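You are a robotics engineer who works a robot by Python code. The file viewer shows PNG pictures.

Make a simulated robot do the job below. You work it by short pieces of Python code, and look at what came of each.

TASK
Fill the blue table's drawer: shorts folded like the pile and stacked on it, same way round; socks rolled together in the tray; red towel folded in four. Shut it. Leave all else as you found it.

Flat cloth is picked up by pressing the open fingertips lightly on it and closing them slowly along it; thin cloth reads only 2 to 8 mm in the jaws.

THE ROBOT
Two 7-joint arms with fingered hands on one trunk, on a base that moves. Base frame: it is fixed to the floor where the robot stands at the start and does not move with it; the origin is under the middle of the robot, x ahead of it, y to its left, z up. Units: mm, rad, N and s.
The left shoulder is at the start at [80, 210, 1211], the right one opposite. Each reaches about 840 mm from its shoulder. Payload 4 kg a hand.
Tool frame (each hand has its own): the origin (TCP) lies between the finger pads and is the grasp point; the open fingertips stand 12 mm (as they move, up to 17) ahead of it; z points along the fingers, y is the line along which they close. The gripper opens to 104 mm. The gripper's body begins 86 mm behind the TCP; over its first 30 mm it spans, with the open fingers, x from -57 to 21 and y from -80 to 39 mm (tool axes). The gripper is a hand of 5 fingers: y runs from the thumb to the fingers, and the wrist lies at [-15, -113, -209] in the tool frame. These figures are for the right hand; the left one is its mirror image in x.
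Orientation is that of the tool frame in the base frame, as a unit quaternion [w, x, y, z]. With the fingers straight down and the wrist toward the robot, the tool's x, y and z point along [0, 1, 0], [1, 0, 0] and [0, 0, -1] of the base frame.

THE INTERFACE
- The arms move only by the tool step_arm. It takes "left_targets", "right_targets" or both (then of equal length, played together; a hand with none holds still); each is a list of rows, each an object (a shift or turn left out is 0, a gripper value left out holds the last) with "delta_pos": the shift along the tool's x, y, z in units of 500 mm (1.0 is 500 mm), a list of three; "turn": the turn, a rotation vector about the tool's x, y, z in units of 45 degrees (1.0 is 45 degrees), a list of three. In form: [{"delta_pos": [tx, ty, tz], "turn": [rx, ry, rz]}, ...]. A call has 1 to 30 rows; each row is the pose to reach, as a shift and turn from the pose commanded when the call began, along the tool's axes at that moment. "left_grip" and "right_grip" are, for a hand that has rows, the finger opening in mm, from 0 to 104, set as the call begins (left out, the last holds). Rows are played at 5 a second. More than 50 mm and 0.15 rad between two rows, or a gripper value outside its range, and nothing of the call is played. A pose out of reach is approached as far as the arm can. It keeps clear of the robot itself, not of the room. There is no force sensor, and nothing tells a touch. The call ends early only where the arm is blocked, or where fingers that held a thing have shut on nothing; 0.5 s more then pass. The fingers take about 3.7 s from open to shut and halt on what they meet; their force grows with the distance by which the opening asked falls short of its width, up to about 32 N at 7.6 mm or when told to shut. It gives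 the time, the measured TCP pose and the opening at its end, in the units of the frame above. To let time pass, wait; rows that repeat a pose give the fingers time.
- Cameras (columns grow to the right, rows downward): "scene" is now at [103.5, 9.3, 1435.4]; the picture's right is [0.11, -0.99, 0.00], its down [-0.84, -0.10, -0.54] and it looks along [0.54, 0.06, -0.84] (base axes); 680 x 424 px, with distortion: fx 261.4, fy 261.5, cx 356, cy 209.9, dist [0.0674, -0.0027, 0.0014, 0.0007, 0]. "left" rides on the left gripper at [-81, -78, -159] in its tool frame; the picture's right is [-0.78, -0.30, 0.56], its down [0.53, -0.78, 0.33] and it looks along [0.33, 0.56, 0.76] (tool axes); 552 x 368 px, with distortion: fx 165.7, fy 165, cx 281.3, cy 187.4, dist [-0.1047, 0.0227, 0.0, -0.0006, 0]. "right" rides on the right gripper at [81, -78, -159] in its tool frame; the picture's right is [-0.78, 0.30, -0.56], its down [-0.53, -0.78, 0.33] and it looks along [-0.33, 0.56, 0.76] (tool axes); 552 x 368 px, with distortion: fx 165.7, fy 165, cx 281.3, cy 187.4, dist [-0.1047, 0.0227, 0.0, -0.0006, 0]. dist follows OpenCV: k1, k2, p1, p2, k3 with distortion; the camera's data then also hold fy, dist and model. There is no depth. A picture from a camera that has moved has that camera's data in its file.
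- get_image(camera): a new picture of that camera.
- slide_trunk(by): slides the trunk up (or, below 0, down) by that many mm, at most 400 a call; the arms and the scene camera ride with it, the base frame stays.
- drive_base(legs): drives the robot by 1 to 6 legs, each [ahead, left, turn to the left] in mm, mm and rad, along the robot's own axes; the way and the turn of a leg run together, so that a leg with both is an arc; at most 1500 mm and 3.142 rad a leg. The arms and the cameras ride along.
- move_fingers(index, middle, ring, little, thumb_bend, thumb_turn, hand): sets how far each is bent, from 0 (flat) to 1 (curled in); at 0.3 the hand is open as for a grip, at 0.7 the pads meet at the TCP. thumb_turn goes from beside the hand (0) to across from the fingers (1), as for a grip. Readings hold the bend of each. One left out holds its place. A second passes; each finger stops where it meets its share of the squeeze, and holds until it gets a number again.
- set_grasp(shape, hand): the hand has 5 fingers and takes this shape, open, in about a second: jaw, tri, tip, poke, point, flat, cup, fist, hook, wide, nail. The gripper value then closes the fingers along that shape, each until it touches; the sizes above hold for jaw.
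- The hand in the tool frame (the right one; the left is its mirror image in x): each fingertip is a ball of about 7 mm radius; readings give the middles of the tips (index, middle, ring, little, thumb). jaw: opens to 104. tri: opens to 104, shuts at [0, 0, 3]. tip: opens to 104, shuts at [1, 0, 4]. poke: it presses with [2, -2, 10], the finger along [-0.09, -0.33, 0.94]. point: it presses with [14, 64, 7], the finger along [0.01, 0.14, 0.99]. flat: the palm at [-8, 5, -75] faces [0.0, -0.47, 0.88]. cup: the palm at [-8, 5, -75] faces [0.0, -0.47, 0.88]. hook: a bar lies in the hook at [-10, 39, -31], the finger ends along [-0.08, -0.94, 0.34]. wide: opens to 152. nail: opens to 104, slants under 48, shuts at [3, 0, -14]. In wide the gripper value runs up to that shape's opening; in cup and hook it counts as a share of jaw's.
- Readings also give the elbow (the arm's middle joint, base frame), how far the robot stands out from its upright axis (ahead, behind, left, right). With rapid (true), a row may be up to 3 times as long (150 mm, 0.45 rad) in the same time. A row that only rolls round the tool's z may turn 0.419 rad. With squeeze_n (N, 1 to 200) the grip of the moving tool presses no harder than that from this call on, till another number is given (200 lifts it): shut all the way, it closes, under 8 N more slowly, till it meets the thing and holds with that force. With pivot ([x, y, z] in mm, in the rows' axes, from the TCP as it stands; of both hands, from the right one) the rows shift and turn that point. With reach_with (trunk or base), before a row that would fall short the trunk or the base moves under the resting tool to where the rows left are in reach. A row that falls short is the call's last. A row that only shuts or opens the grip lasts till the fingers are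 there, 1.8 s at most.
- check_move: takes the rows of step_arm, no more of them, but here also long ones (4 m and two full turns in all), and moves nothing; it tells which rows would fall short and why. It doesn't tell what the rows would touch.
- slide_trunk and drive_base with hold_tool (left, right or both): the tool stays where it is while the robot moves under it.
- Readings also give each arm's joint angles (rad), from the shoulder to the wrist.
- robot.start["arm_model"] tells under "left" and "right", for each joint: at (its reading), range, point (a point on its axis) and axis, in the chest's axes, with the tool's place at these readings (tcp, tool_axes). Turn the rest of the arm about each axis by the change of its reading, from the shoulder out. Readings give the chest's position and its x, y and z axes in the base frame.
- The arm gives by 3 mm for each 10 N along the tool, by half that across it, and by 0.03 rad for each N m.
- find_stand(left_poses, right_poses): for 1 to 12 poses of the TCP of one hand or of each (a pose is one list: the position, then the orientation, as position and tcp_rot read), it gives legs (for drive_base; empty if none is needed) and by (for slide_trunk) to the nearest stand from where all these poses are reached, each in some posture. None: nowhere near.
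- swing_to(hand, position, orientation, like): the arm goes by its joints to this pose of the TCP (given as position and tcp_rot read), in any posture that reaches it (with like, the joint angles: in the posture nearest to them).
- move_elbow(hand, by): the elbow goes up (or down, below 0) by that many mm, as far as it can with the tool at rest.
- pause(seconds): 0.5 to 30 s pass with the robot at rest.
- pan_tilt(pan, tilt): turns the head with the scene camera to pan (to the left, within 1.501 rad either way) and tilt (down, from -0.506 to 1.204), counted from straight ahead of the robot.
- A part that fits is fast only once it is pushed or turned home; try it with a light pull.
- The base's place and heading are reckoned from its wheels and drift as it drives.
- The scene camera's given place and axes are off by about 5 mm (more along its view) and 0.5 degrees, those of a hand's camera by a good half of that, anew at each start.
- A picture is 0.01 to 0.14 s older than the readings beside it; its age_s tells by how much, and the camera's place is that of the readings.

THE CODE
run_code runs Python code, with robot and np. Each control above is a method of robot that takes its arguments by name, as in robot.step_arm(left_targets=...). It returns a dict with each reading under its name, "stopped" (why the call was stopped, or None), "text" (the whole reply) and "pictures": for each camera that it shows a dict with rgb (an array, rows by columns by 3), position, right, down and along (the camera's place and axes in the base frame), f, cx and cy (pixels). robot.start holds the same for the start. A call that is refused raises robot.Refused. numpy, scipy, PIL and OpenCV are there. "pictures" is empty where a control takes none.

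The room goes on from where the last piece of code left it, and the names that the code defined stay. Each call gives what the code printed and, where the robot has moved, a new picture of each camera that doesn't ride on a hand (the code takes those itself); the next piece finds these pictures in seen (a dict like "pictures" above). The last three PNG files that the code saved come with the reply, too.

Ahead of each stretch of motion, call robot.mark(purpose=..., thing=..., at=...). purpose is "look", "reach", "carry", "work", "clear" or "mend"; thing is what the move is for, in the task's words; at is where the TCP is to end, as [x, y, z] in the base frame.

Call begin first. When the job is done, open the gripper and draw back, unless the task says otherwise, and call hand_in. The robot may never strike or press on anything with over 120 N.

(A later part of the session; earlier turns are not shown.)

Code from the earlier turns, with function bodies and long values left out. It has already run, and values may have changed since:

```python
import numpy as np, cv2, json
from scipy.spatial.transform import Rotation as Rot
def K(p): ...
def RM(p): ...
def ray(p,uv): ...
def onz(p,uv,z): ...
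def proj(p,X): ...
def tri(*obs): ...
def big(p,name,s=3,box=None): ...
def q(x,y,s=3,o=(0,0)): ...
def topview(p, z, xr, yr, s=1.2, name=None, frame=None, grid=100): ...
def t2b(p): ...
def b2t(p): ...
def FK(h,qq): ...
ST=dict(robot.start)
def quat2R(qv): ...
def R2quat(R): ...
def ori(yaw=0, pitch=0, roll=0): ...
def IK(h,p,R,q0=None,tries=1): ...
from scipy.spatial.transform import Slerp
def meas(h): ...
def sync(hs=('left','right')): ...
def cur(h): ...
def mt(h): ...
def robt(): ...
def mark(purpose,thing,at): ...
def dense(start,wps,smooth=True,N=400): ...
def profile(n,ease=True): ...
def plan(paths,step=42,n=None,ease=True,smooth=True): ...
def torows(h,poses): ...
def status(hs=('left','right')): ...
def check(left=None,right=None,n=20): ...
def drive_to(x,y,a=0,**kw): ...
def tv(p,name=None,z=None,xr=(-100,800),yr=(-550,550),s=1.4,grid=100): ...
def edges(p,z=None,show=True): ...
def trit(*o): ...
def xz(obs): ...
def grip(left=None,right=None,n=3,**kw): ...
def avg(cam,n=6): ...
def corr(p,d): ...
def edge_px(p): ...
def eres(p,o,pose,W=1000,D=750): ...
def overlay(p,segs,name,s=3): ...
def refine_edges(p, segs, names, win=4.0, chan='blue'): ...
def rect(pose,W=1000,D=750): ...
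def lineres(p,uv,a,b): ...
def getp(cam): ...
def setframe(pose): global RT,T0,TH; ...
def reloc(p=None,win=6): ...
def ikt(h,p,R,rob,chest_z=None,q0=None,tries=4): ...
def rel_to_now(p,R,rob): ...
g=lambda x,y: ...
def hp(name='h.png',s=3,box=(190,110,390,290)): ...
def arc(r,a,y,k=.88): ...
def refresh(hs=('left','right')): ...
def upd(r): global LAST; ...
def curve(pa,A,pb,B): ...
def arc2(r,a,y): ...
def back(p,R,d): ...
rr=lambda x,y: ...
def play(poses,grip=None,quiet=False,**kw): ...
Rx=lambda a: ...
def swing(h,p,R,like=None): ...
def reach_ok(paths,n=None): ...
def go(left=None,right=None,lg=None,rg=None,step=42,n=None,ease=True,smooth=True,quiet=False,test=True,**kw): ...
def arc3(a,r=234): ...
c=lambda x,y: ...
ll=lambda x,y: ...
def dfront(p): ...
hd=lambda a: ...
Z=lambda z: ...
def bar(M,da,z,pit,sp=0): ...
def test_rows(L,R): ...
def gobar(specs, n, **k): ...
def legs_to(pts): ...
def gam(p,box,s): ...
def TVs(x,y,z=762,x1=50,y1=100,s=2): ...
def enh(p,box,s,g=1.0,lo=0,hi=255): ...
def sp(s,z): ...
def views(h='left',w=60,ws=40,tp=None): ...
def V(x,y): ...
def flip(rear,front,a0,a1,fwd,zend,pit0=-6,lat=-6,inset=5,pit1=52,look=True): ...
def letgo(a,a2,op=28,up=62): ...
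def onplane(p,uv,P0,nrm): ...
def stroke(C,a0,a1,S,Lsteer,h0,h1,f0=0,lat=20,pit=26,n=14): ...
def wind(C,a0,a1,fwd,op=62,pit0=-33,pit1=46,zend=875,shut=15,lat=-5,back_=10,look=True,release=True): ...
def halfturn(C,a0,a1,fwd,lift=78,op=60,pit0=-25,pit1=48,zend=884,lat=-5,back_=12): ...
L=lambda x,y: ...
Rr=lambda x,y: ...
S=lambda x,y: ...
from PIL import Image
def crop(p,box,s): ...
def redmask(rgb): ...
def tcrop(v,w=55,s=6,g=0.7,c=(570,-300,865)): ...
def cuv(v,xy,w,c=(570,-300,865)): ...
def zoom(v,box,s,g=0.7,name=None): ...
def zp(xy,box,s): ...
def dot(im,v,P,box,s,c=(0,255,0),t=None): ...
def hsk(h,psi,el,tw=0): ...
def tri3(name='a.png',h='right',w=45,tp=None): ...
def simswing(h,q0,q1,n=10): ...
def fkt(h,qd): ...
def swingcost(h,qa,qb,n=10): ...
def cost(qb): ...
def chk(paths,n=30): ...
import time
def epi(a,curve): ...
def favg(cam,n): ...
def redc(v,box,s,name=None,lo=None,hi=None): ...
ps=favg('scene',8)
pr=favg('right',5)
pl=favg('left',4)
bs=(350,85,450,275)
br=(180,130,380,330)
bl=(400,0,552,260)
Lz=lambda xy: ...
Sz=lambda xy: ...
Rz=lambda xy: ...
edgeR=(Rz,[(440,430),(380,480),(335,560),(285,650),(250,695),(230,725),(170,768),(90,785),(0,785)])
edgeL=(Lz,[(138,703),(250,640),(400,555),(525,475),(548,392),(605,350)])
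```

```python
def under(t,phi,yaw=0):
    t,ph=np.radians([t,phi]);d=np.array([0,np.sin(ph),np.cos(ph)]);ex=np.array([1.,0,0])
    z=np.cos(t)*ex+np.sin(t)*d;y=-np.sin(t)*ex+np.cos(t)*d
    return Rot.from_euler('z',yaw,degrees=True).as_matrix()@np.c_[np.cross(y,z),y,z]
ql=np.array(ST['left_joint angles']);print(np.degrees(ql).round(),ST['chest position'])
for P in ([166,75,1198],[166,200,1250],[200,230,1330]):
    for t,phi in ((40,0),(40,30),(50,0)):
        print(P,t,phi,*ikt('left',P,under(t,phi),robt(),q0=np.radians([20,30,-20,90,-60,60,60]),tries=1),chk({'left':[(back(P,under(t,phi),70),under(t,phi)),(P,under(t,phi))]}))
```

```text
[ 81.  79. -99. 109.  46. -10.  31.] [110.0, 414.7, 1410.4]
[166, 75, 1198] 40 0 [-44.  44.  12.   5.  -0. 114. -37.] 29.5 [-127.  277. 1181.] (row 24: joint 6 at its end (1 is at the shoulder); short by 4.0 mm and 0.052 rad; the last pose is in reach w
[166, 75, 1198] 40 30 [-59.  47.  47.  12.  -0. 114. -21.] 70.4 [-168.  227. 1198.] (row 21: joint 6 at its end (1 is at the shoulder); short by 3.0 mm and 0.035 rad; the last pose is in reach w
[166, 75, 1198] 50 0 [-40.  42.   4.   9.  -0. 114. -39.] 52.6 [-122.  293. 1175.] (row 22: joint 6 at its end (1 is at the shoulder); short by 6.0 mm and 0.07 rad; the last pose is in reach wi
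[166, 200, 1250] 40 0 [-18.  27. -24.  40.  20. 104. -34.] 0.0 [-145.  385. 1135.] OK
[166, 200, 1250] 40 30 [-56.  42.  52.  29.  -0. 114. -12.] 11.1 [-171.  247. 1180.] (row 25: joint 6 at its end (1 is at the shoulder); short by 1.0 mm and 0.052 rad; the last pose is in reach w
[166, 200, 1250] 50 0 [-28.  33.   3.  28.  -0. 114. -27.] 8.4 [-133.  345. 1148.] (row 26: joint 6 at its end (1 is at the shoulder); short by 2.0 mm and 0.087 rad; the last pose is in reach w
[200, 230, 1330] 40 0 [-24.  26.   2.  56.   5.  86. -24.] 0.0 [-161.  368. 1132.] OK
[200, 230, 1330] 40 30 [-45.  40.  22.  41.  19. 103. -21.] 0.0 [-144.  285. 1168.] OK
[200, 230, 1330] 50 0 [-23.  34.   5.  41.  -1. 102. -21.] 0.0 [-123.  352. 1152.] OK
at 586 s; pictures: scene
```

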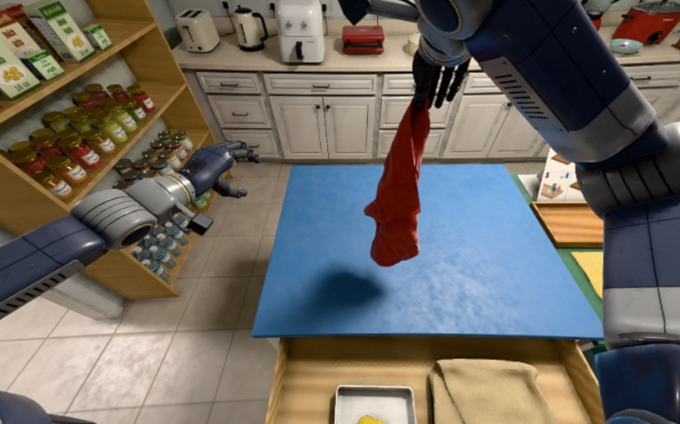

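```python
def und(t,b): return ori(0,90+t)@Rot.from_euler('y',b,degrees=True).as_matrix()
print(und(25,-20).round(2))
qr=np.array(ST['right_joint angles'])
for d,pt in (([0,0,0],12),([30,60,80],40),([50,100,120],55),([60,130,150],60)):
    d=np.array(d)
    print('R',d,*ikt('right',np.array([200,90,1425])+d,ori(-15,pt),robt(),q0=qr,tries=1),chk({'right':[(np.array([200,90,1425])+d+[0,0,.1],ori(-15,pt))]}))
    for t,b in ((25,0),(25,-20),(32,-15)):
        P=np.array([166,75,1198])+d;R=und(t,b)
        print('   ',t,b,*ikt('left',P,R,robt(),q0=np.radians([-10,30,-10,60,0,70,-20]),tries=1),chk({'left':[(P-[50,0,25],R),(P,R)]}))
```

```text
[[ 0.3 -0.4  0.8]
 [ 0.9  0.  -0.3]
 [ 0.1  0.9  0.4]]
R [0 0 0] [  19.   96.  -53.   91.   43. -113.   61.] 0.0 [   3. -124. 1430.] OK
    25 0 [-48.  41.   4.  11.  19. 107. -38.] 0.0 [-143.  277. 1173.] OK
    25 -20 [-34.  28. -11.  35.  11.  88. -26.] 0.0 [-159.  349. 1136.] OK
    32 -15 [-38.  38.  -6.  15.   9. 104. -28.] 0.0 [-129.  311. 1163.] OK
R [30 60 80] [  11.  104.  -65.   92.   24. -105.   68.] 0.0 [  11.  -84. 1475.] OK
    25 0 [-36.  27.  -6.  51.  21.  82. -41.] 0.0 [-166.  349. 1134.] OK
    25 -20 [-20.  21. -14.  60.   6.  69. -18.] 0.0 [-176.  390. 1124.] OK
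    32 -15 [-23.  26. -12.  49.   7.  82. -23.] 0.0 [-154.  373. 1133.] OK
R [ 50 100 120] [   4.  105.  -72.   87.   10. -100.   71.] 0.0 [  16.  -51. 1484.] OK
    25 0 [-29.  24.  -7.  62.  20.  72. -38.] 0.0 [-169.  367. 1129.] OK
    25 -20 [-13.  21. -14.  68.   2.  61. -11.] 0.0 [-175.  401. 1123.] OK
    32 -15 [-16.  25. -13.  59.   4.  73. -17.] 0.0 [-155.  388. 1131.] OK
R [ 60 130 150] [ -2. 106. -74.  79.   4. -97.  70.] 0.0 [  18.  -19. 1490.] OK
    25 0 [-24.  23.  -7.  69.  18.  65. -35.] 0.0 [-170.  377. 1127.] OK
    25 -20 [ -8.  21. -14.  74.  -1.  56.  -5.] 0.0 [-173.  408. 1123.] OK
    32 -15 [-11.  25. -12.  65.   2.  68. -12.] 0.0 [-155.  398. 1130.] OK
at 586 s; pictures: scene
```

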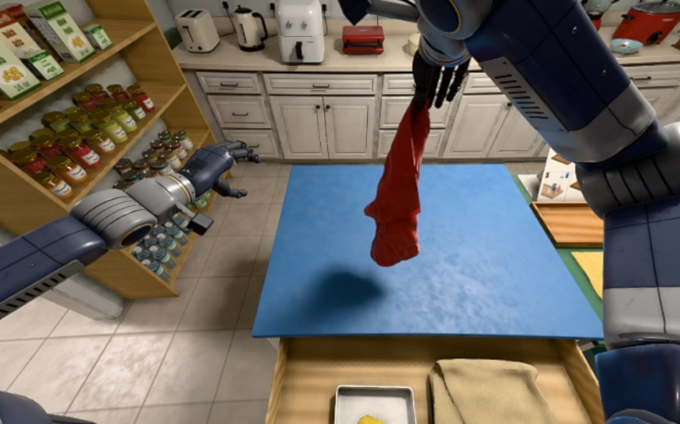

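```python
RB=und(27,-12)
slb=Slerp([0,1],Rot.from_matrix([cur('left')[1],RB]))
mark('reach','red towel corner',[166,75,1198])
go(left=[([120,280,1205],slb(.55).as_matrix()),([92,88,1172],RB)],lg=50)
ps=favg('scene',4);pr=favg('right',4);pl=favg('left',4)
zoom(ps,(345,130,455,290),6,0.45,'a.png');zoom(pr,br,5,0.5,'r.png');zoom(pl,(0,0,552,368),2,0.5,'l.png')
```

```text
left at [  91.7   87.6 1172.7] err [-0.3 -0.4  0.7] ang 0.1 open 49.0 elbow [-124.  383. 1146.] q [ -21.   30.  -71.   37. -125. -106.  131.]
at 593 s; pictures: scene, a.png, r.png, l.png
```

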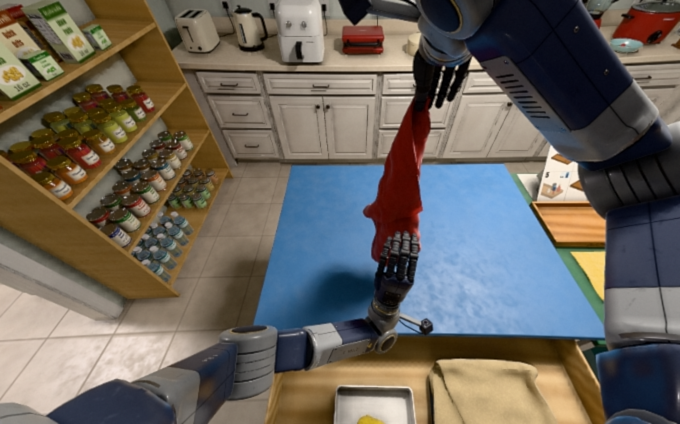

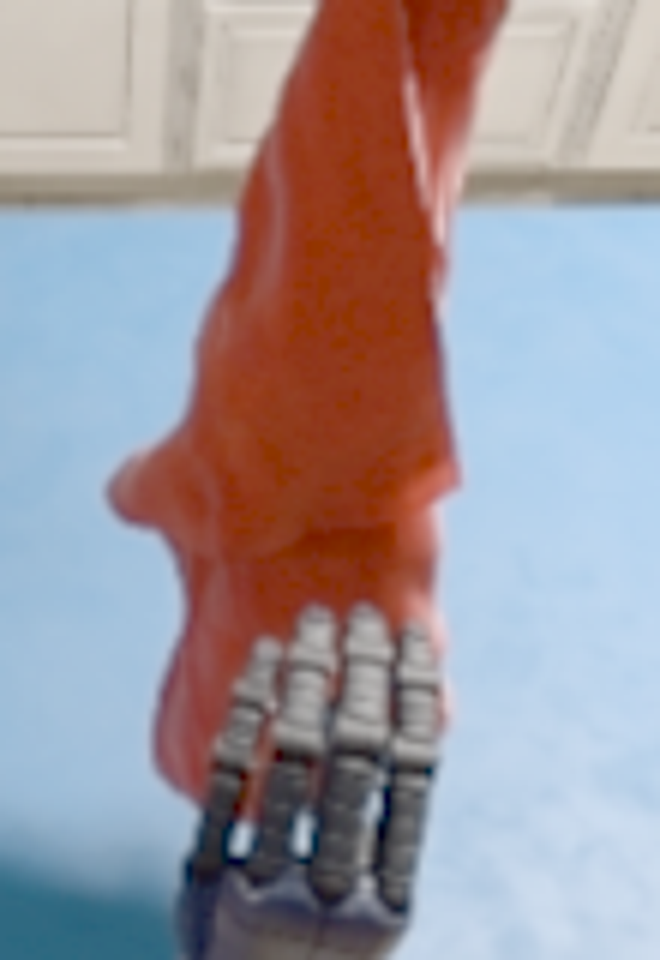

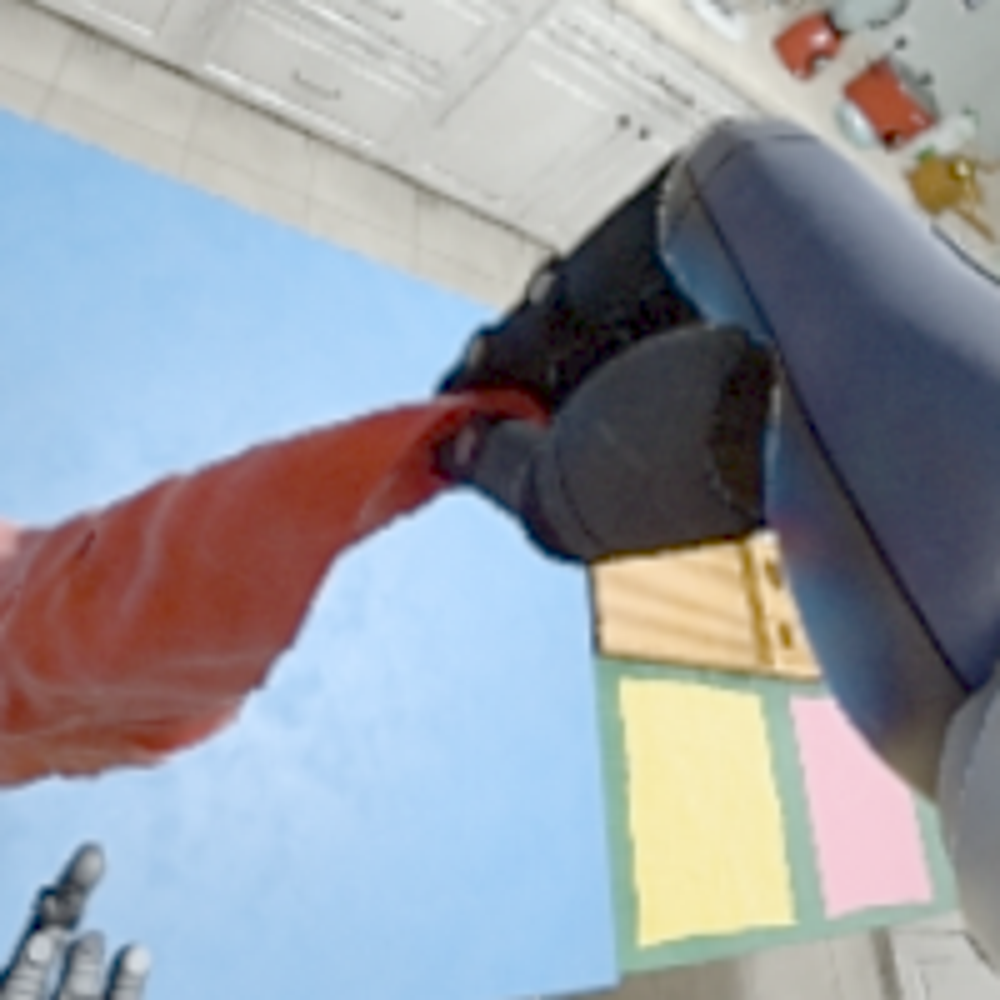

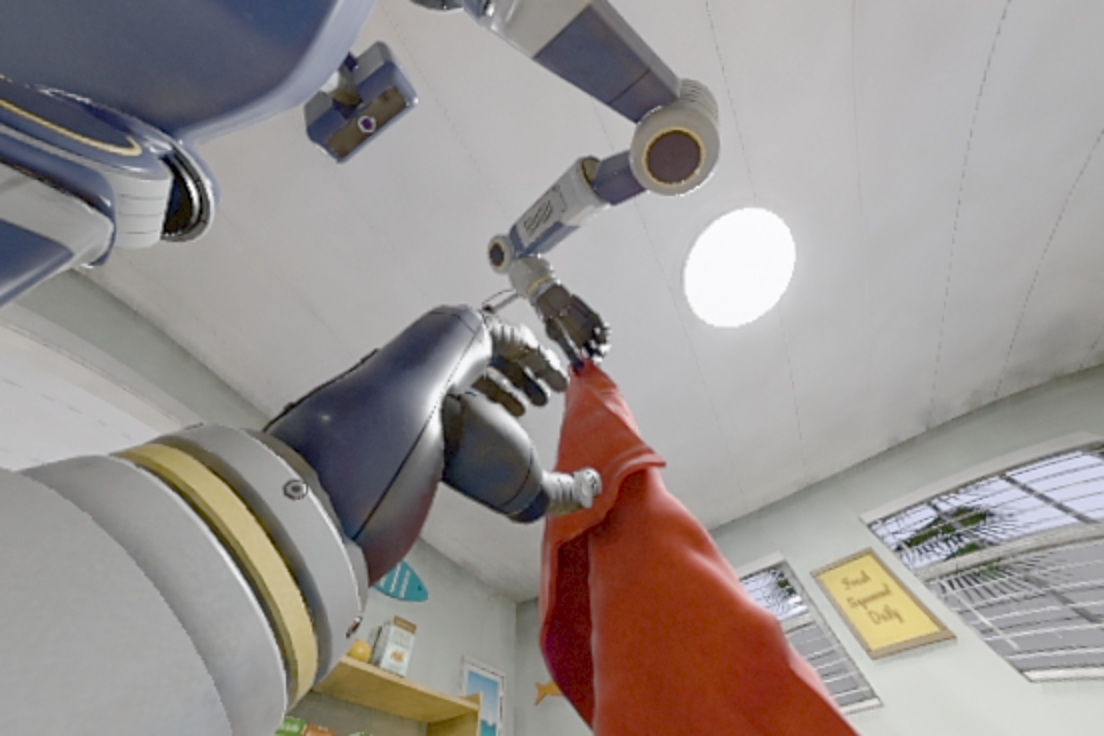

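```python
bl=(265,195,355,285);zoom(pl,bl,10,0.6,'l.png')
bs=(345,130,455,290)
Lz=lambda xy:(pl,zp(xy,(0,0),2)); Sz=lambda xy:(ps,zp(xy,bs,6))
print('B',trit(Lz((666,464)),Sz((462,487))))
edgeL=(Lz,[(666,464),(645,466),(622,474),(612,500),(598,522),(565,538),(552,548)])
for xy in ((440,497),(410,512),(380,525),(330,530),(280,548),(230,558)): print(xy,epi(Sz(xy),edgeL))
edgeL2=(Lz,[(666,464),(640,437),(625,400),(605,372)])
for xy in ((455,440),(447,380),(437,300)): print(xy,epi(Sz(xy),edgeL2))
```

```text
B (array([ 164.7,   46.9, 1186.4]), [0.7, 0.7])
(440, 497) (array([ 159.,   57., 1187.]), [0.1, 0.1], array([649., 466.]))
(410, 512) (array([ 154.,   69., 1184.]), [0.1, 0.1], array([632., 471.]))
(380, 525) (array([ 152.,   80., 1179.]), [0.1, 0.1], array([619., 481.]))
(330, 530) (array([ 160.,   96., 1167.]), [0.1, 0.1], array([605., 511.]))
(280, 548) (array([ 157.,  115., 1158.]), [0.1, 0.1], array([580., 531.]))
(230, 558) (array([ 156.,  135., 1154.]), [0.1, 0.1], array([555., 546.]))
(455, 440) (array([ 161.,   56., 1217.]), [0.9, 0.9], array([641., 438.]))
(447, 380) (array([ 177.,   58., 1233.]), [2.0, 2.0], array([641., 438.]))
(437, 300) (array([ 198.,   60., 1254.]), [3.4, 3.4], array([641., 438.]))
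at 593 s; pictures: l.png
```

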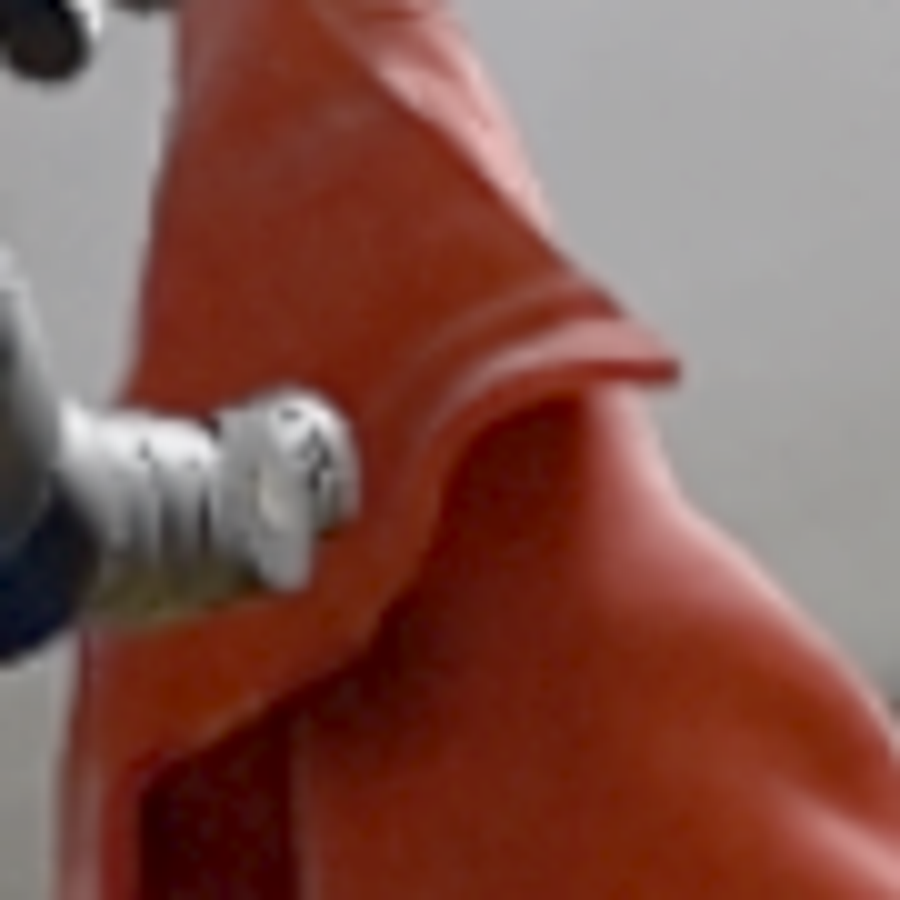

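```python
go(left=[([130,73,1186],RB),([160,70,1196],RB)],step=26)
tri3('a.png','left',45,np.array([163,68,1195.]))
go(left=[([167,70,1210],RB)],lg=0,n=9,ease=False)
tri3('b.png','left',45,np.array([163,68,1195.]))
```

```text
left at [ 159.4   70.5 1196.6] err [-0.6  0.5  0.6] ang 0.2 open 49.0 elbow [ -94.  348. 1172.] q [ -27.   39.  -66.   25. -118. -104.  139.]
left at [ 166.    70.  1210.7] err [-1.   0.   0.7] ang 0.2 open 0.0 elbow [ -88.  356. 1174.] q [ -25.   39.  -67.   29. -119. -101.  137.]
at 599 s; pictures: scene, a.png, b.png
```

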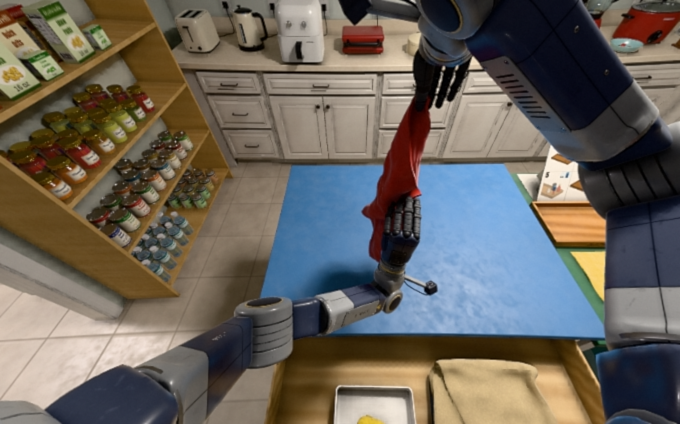

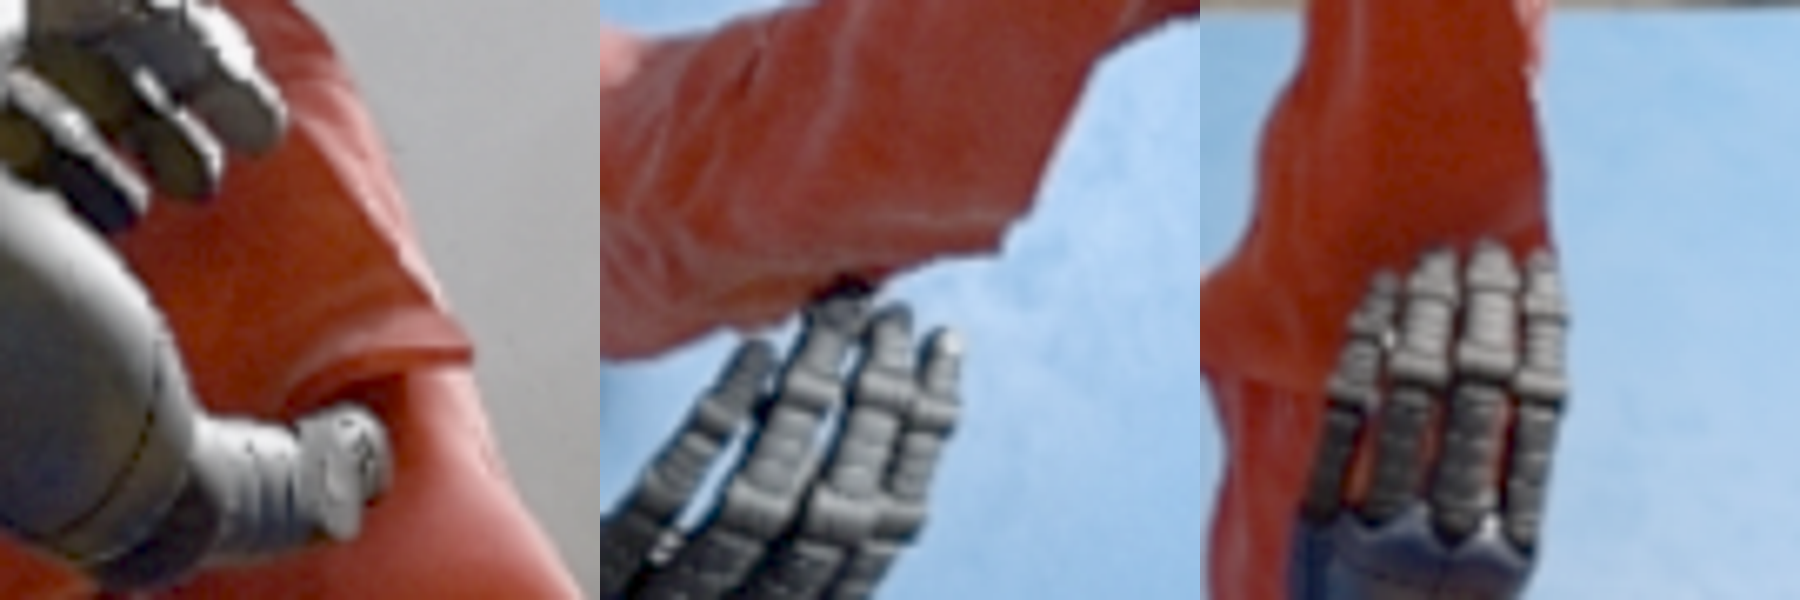

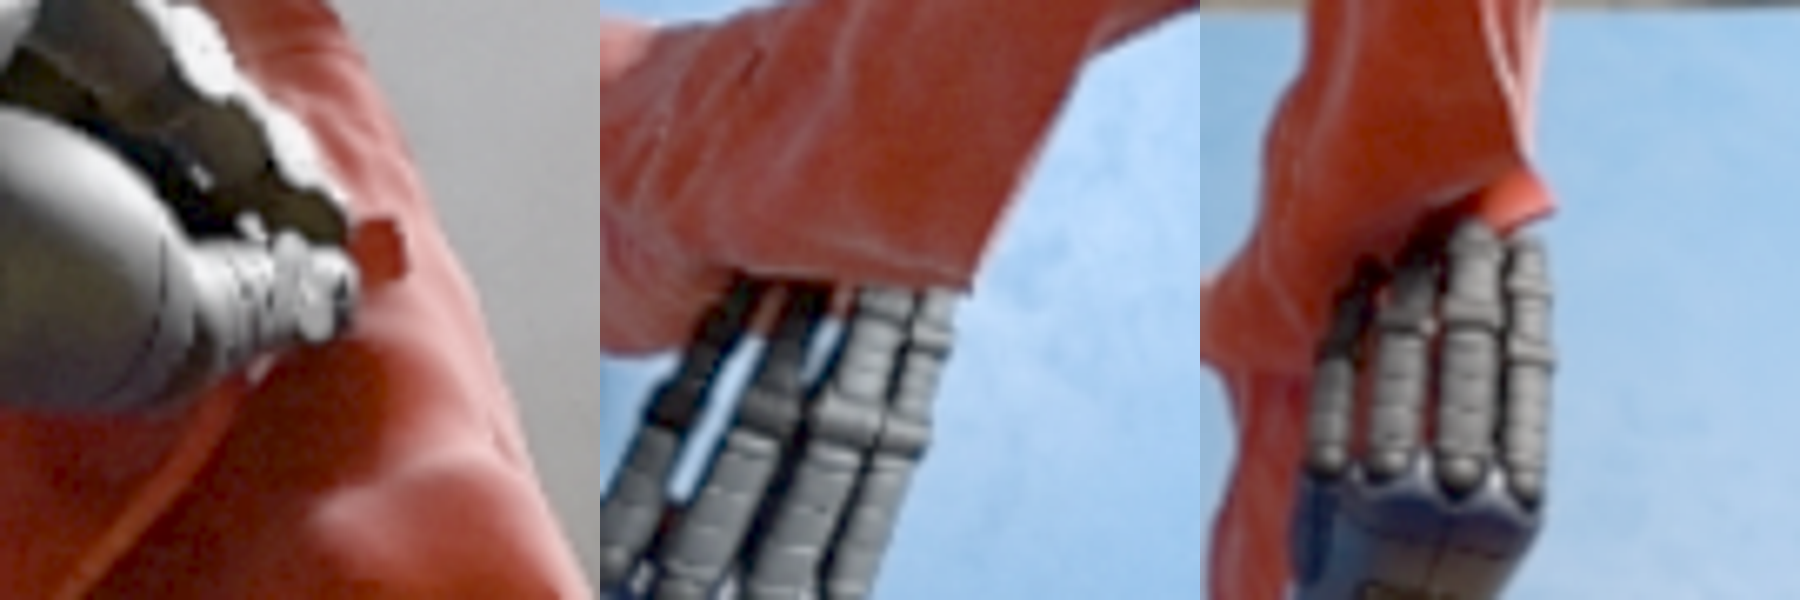

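```python
ps=favg('scene',6);pl=favg('left',6);pr=favg('right',6)
zoom(pl,(245,180,315,250),13,0.6,'l.png');zoom(ps,(375,175,435,235),14,0.5,'a.png')
print(ST['left_bend'],ST['left_fingertips'],ST['right_bend'],ST['right_fingertips'])
```

```text
[0.71, 0.71, 0.72, 0.72, 0.7, 1.0] [[-6.1, 2.2, 3.9], [11.9, 2.1, 5.2], [28.0, 0.4, -0.9], [42.8, 2.3, -12.0], [-1.3, -8.3, 3.9]] [0.68, 0.71, 0.72, 0.72, 0.71, 1.0] [[6.6, 5.7, 5.3], [-11.3, 0.1, 3.3], [-26.8, 0.6, 0.8], [-41.9, 1.2, -12.2], [3.2, -6.4, 3.2]]
at 601 s; pictures: l.png, a.png
```

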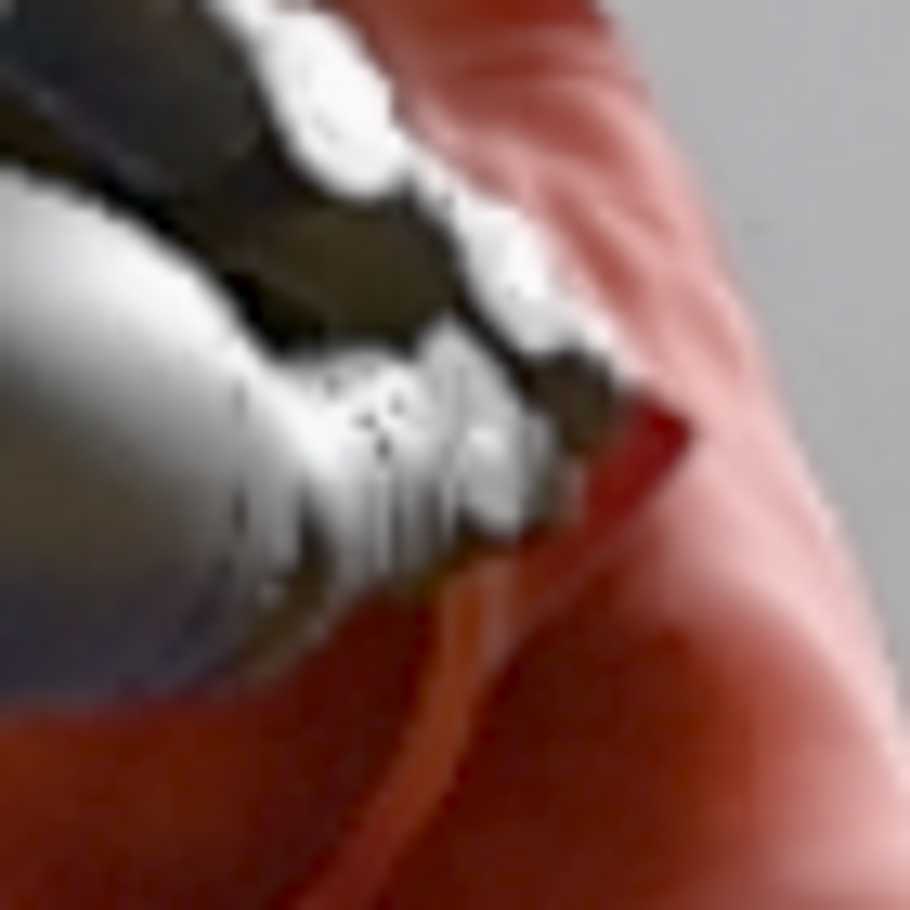

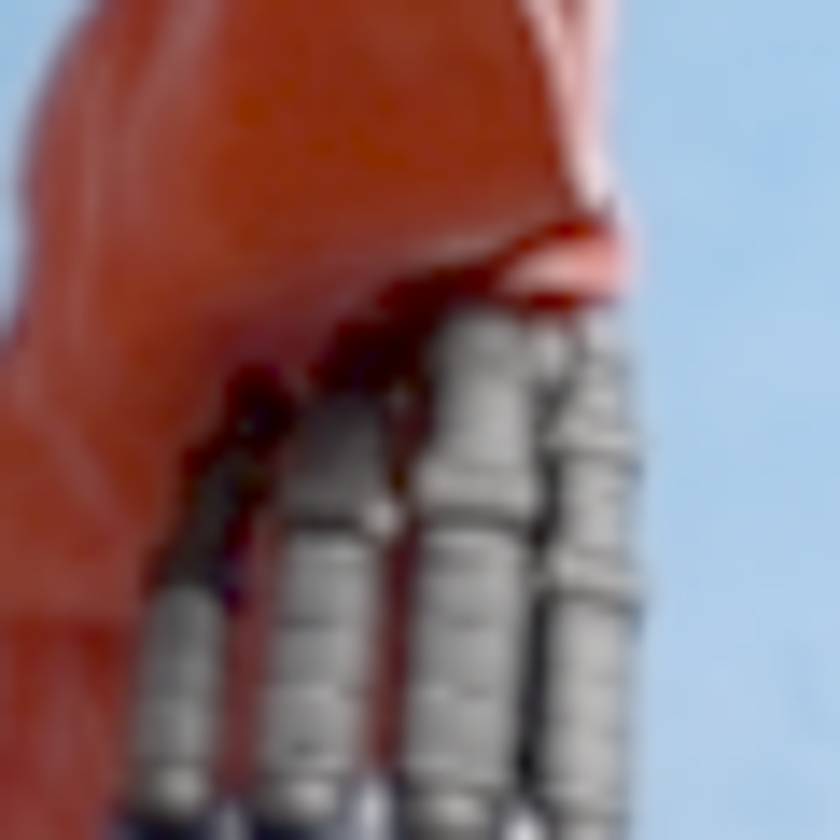

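```python
mark('mend','red towel corner',[170,70,1205])
RB2=und(6,-10)
def tcp_from_thumb(T,R,op): return np.array(T,float)+(op/2+7)*R[:,1]-3*R[:,2]
Pp=tcp_from_thumb([128,76,1165],RB2,66)
go(left=[([138,74,1200],und(18,-11)),(Pp,RB2)],lg=66,n=9)
time.sleep(2)
ps=favg('scene',4);pl=favg('left',4);pr=favg('right',3)
bl=(245,165,365,285);bs=(360,160,440,260)
zoom(pl,bl,8,0.6,'l.png');zoom(ps,bs,9,0.45,'a.png');zoom(pr,br,5,0.5,'r.png')
```

```text
left at [ 120.1   77.2 1206. ] err [-0.8  0.7  1.5] ang 0.3 open 62.5 elbow [-149.  415. 1132.] q [ -10.   23.  -70.   65. -116.  -81.  118.]
at 605 s; pictures: scene, l.png, a.png, r.png
```

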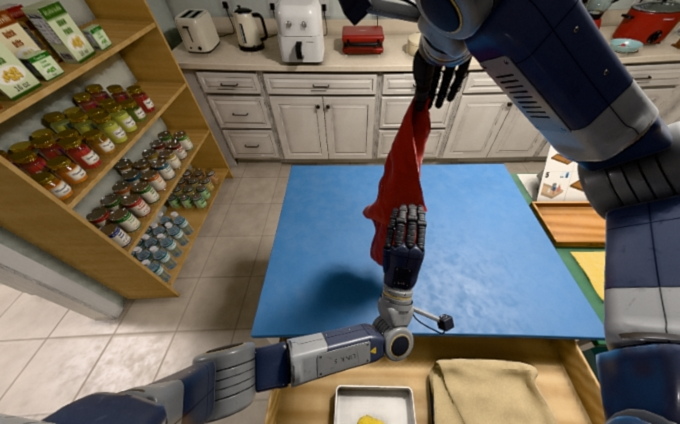

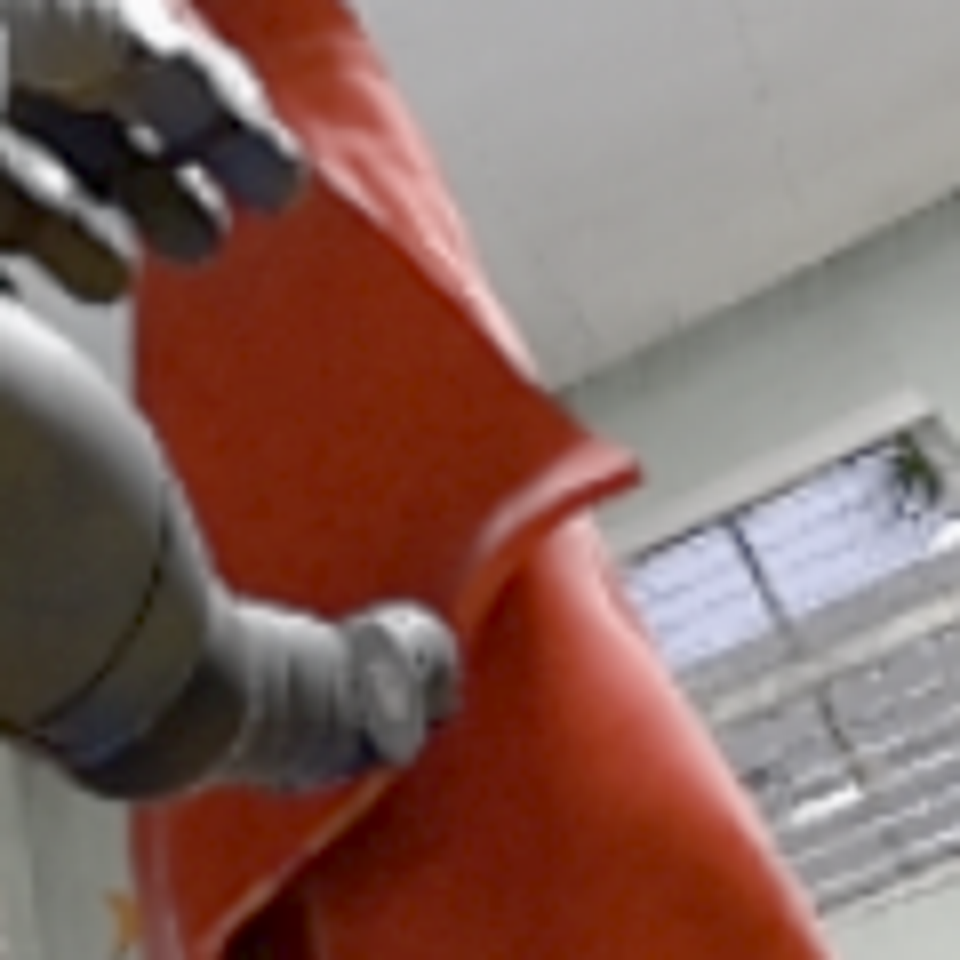

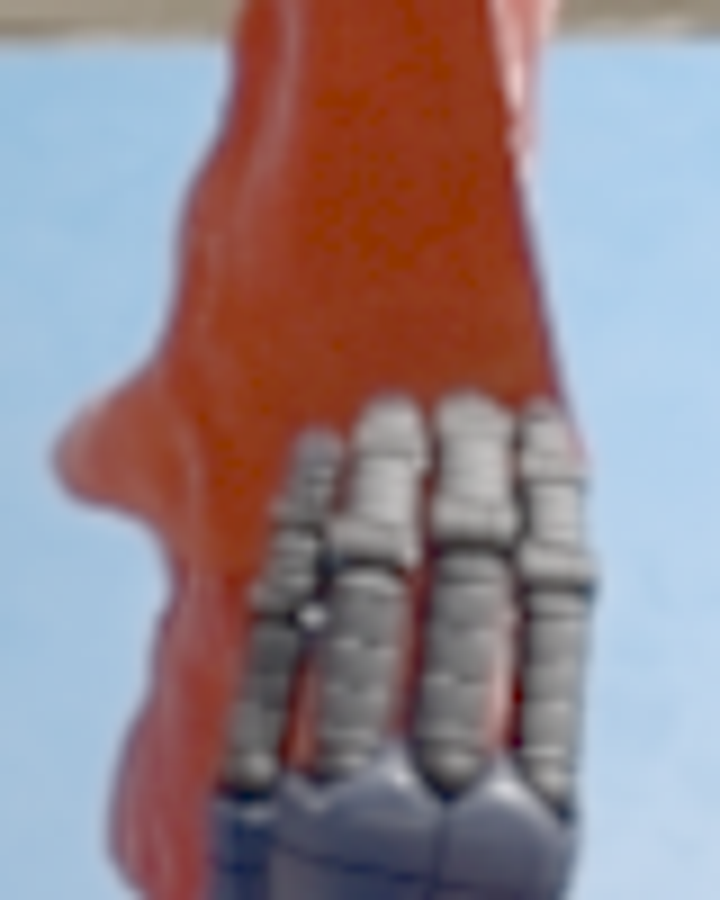

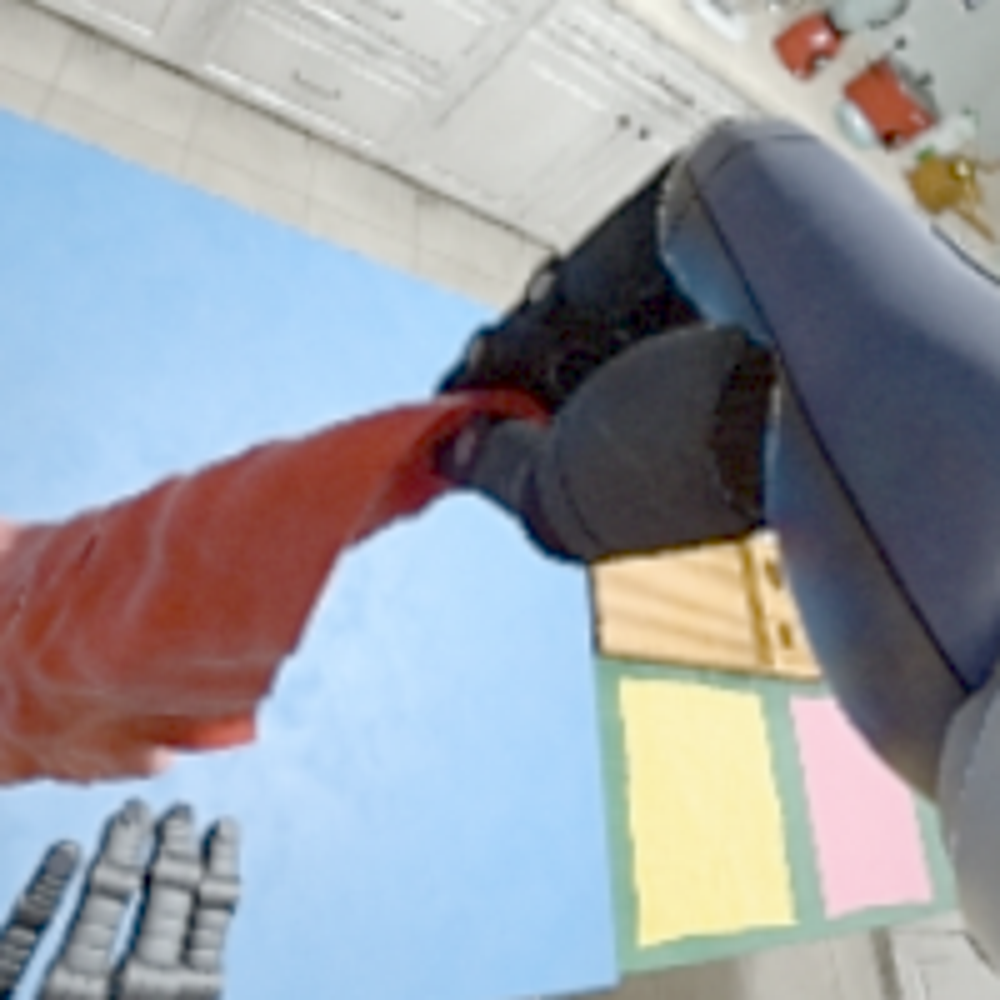

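```python
Lz=lambda xy:(pl,zp(xy,bl,8)); Rz=lambda xy:(pr,zp(xy,br,5))
print('B',trit(Lz((640,482)),Rz((255,742))))
edgeL=(Lz,[(640,485),(580,510),(530,545),(480,610),(440,700),(385,780),(300,865)])
for xy in ((230,748),(200,752),(170,750)): print(xy,epi(Rz(xy),edgeL))
edgeL2=(Lz,[(640,470),(600,440),(530,385),(450,300),(330,180)])
for xy in ((252,712),(275,685),(295,650)): print(xy,epi(Rz(xy),edgeL2))
print('body silhouette',[np.round(onplane(pl,zp(xy,bl,8),np.array([185,0,0.]),np.array([1.,0,0]))) for xy in ((592,520),(640,615),(740,790))])
```

```text
B (array([ 158.8,   41.3, 1191.6]), [0.0, 0.0])
(230, 748) (array([ 156.,   52., 1190.]), [0.1, 0.1], array([577., 512.]))
(200, 752) (array([ 154.,   63., 1186.]), [0.1, 0.1], array([517., 562.]))
(170, 750) (array([ 154.,   74., 1180.]), [0.1, 0.1], array([471., 630.]))
(252, 712) (array([ 167.,   53., 1217.]), [1.7, 1.7], array([538., 391.]))
(275, 685) (array([ 169.,   67., 1266.]), [0.0, 0.0], array([382., 232.]))
(295, 650) (array([ 176.,   73., 1290.]), [1.5, 1.5], array([334., 184.]))
body silhouette [array([ 185.,   54., 1200.]), array([ 185.,   53., 1181.]), array([ 185.,   50., 1149.])]
at 605 s; pictures: none, as the robot has not moved
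```

```python
op=ST['left_opening']
P1=tcp_from_thumb([150,64,1167],RB2,op);P2=tcp_from_thumb([174,61,1170],RB2,op);P3=tcp_from_thumb([177,61,1190],RB2,op)
go(left=[(P1,RB2),(P2,RB2),(P3,RB2)],step=18)
tri3('a.png','left',45,np.array([168,58,1205.]))
```

```text
left at [ 169.1   61.7 1228.3] err [-1.   0.2  0.6] ang 0.3 open 62.5 elbow [-114.  396. 1150.] q [ -14.   32.  -66.   60. -111.  -78.  120.]
at 610 s; pictures: scene, a.png
```

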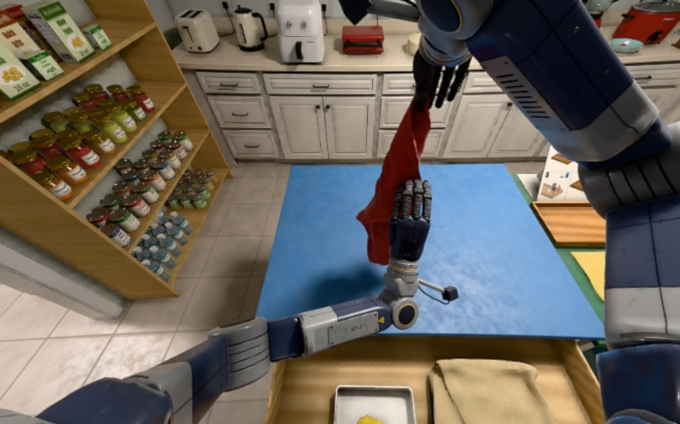

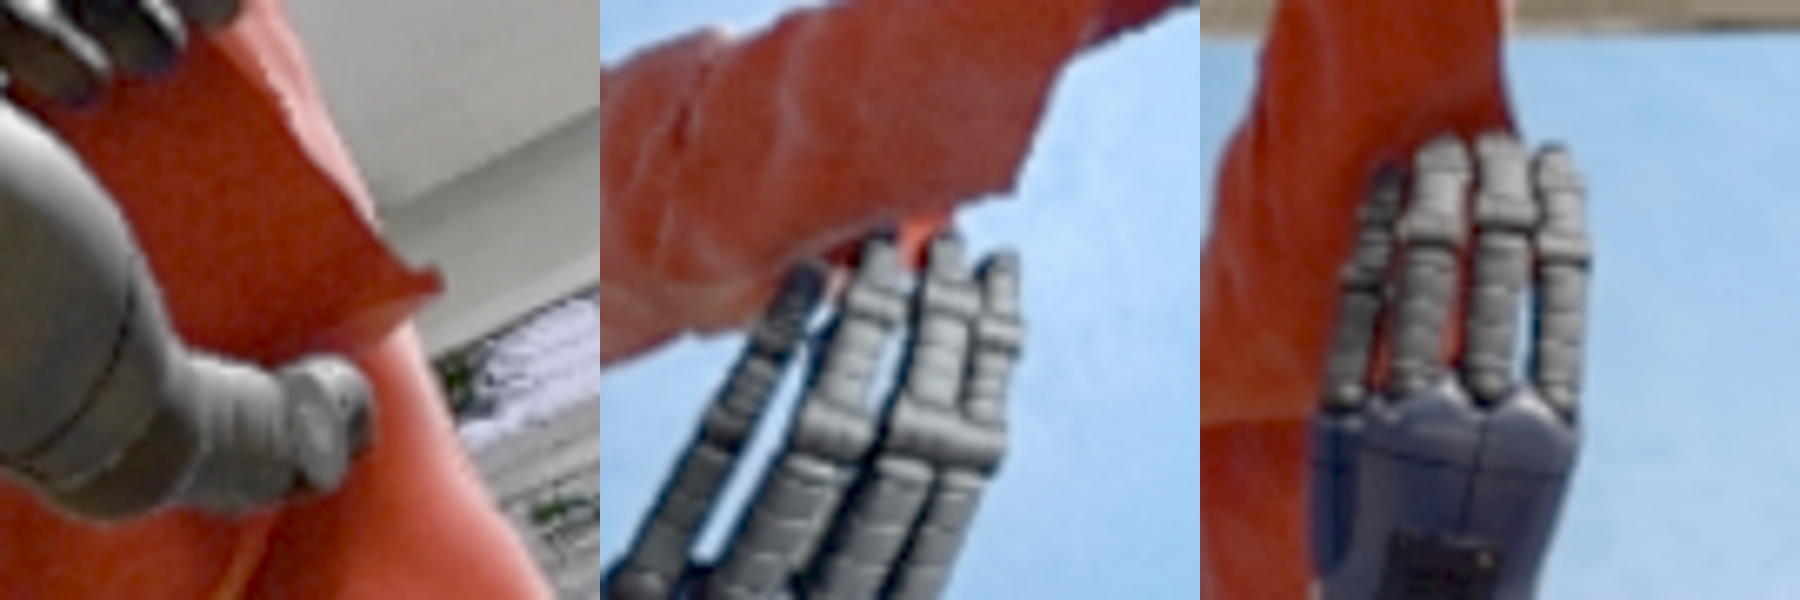

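```python
RB3=und(16,14)
P1=tcp_from_thumb([172,60,1171],RB3,44)
go(left=[(tcp_from_thumb([171,61,1170],und(10,0),54),und(10,0)),(P1,RB3)],lg=44,n=8)
time.sleep(2.5)
tri3('a.png','left',40,np.array([165,55,1195.]))
```

```text
MSG: stopped in row 6 (left hand): the held thing left the tool; the commanded pose is now the measured one
STOPPED: stopped in row 6 (left hand): the held thing left the tool; the commanded pose is now the measured one
left at [ 161.5   59.5 1199.8] err [0. 0. 0.] ang 0.0 open 40.5 elbow [-112.  294. 1182.] q [ -43.   43.  -54.   23. -100. -106.  123.]
at 617 s; pictures: scene, a.png
```

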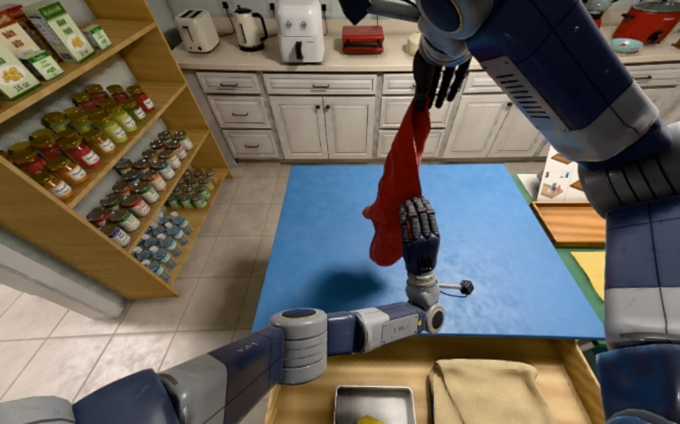

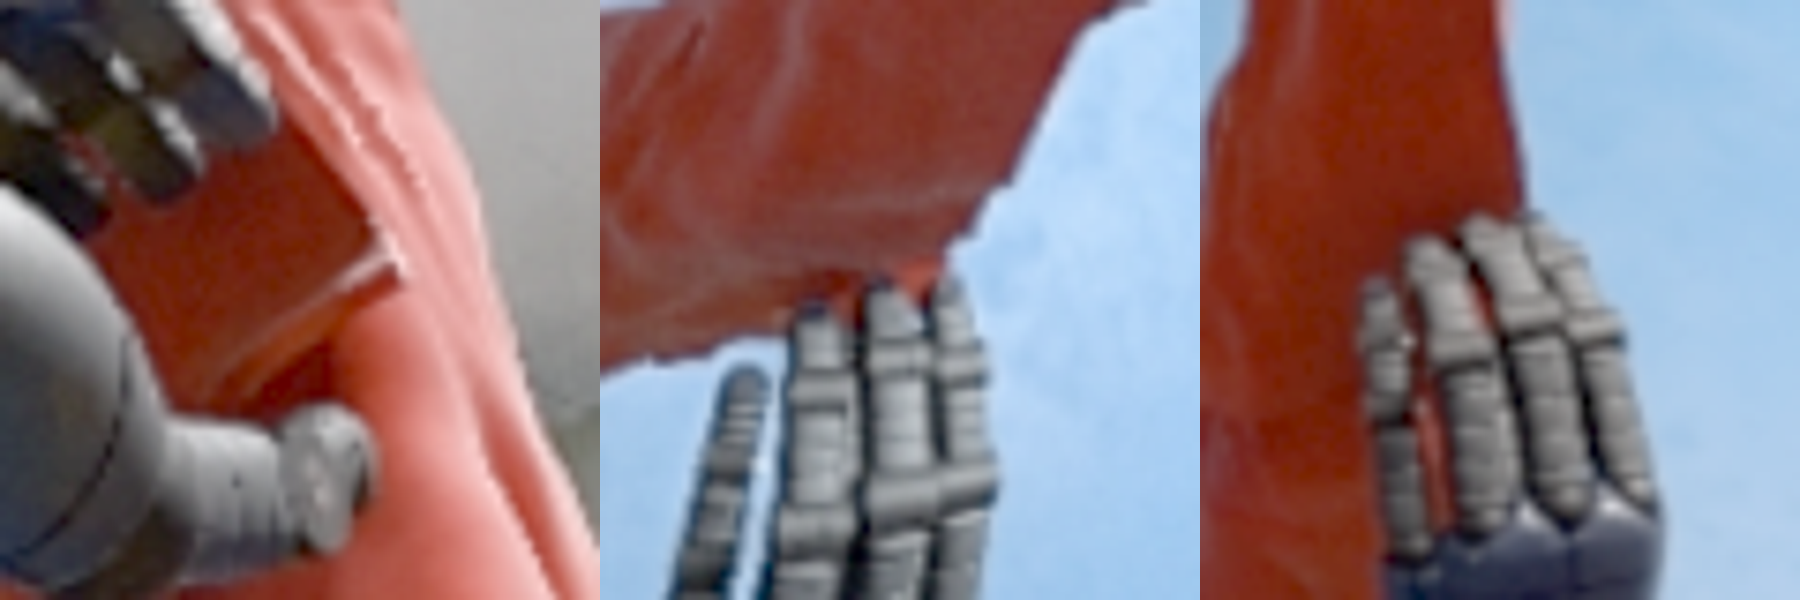

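```python
pl=favg('left',5);pr=favg('right',5)
bl=(245,175,325,255);br=(190,250,260,320)
W=Image.new('RGB',(1720,880));W.paste(zoom(pl,bl,11,0.6),(0,0));W.paste(zoom(pr,br,12,0.5),(880,0))
im=np.array(W);P,R=cur('left');tips=[P+R@np.array(t) for t in ST['left_fingertips']]
for t in tips: 
    dot(im,pl,t,bl,11); sub=np.ascontiguousarray(im[:,880:]);dot(sub,pr,t,br,12);im[:,880:]=sub
Image.fromarray(im).save('a.png');print(np.round(tips))
```

```text
[[ 159.   54. 1229.]
 [ 158.   71. 1229.]
 [ 151.   86. 1227.]
 [ 137.  100. 1225.]
 [ 171.   60. 1173.]]
at 617 s; pictures: a.png
```

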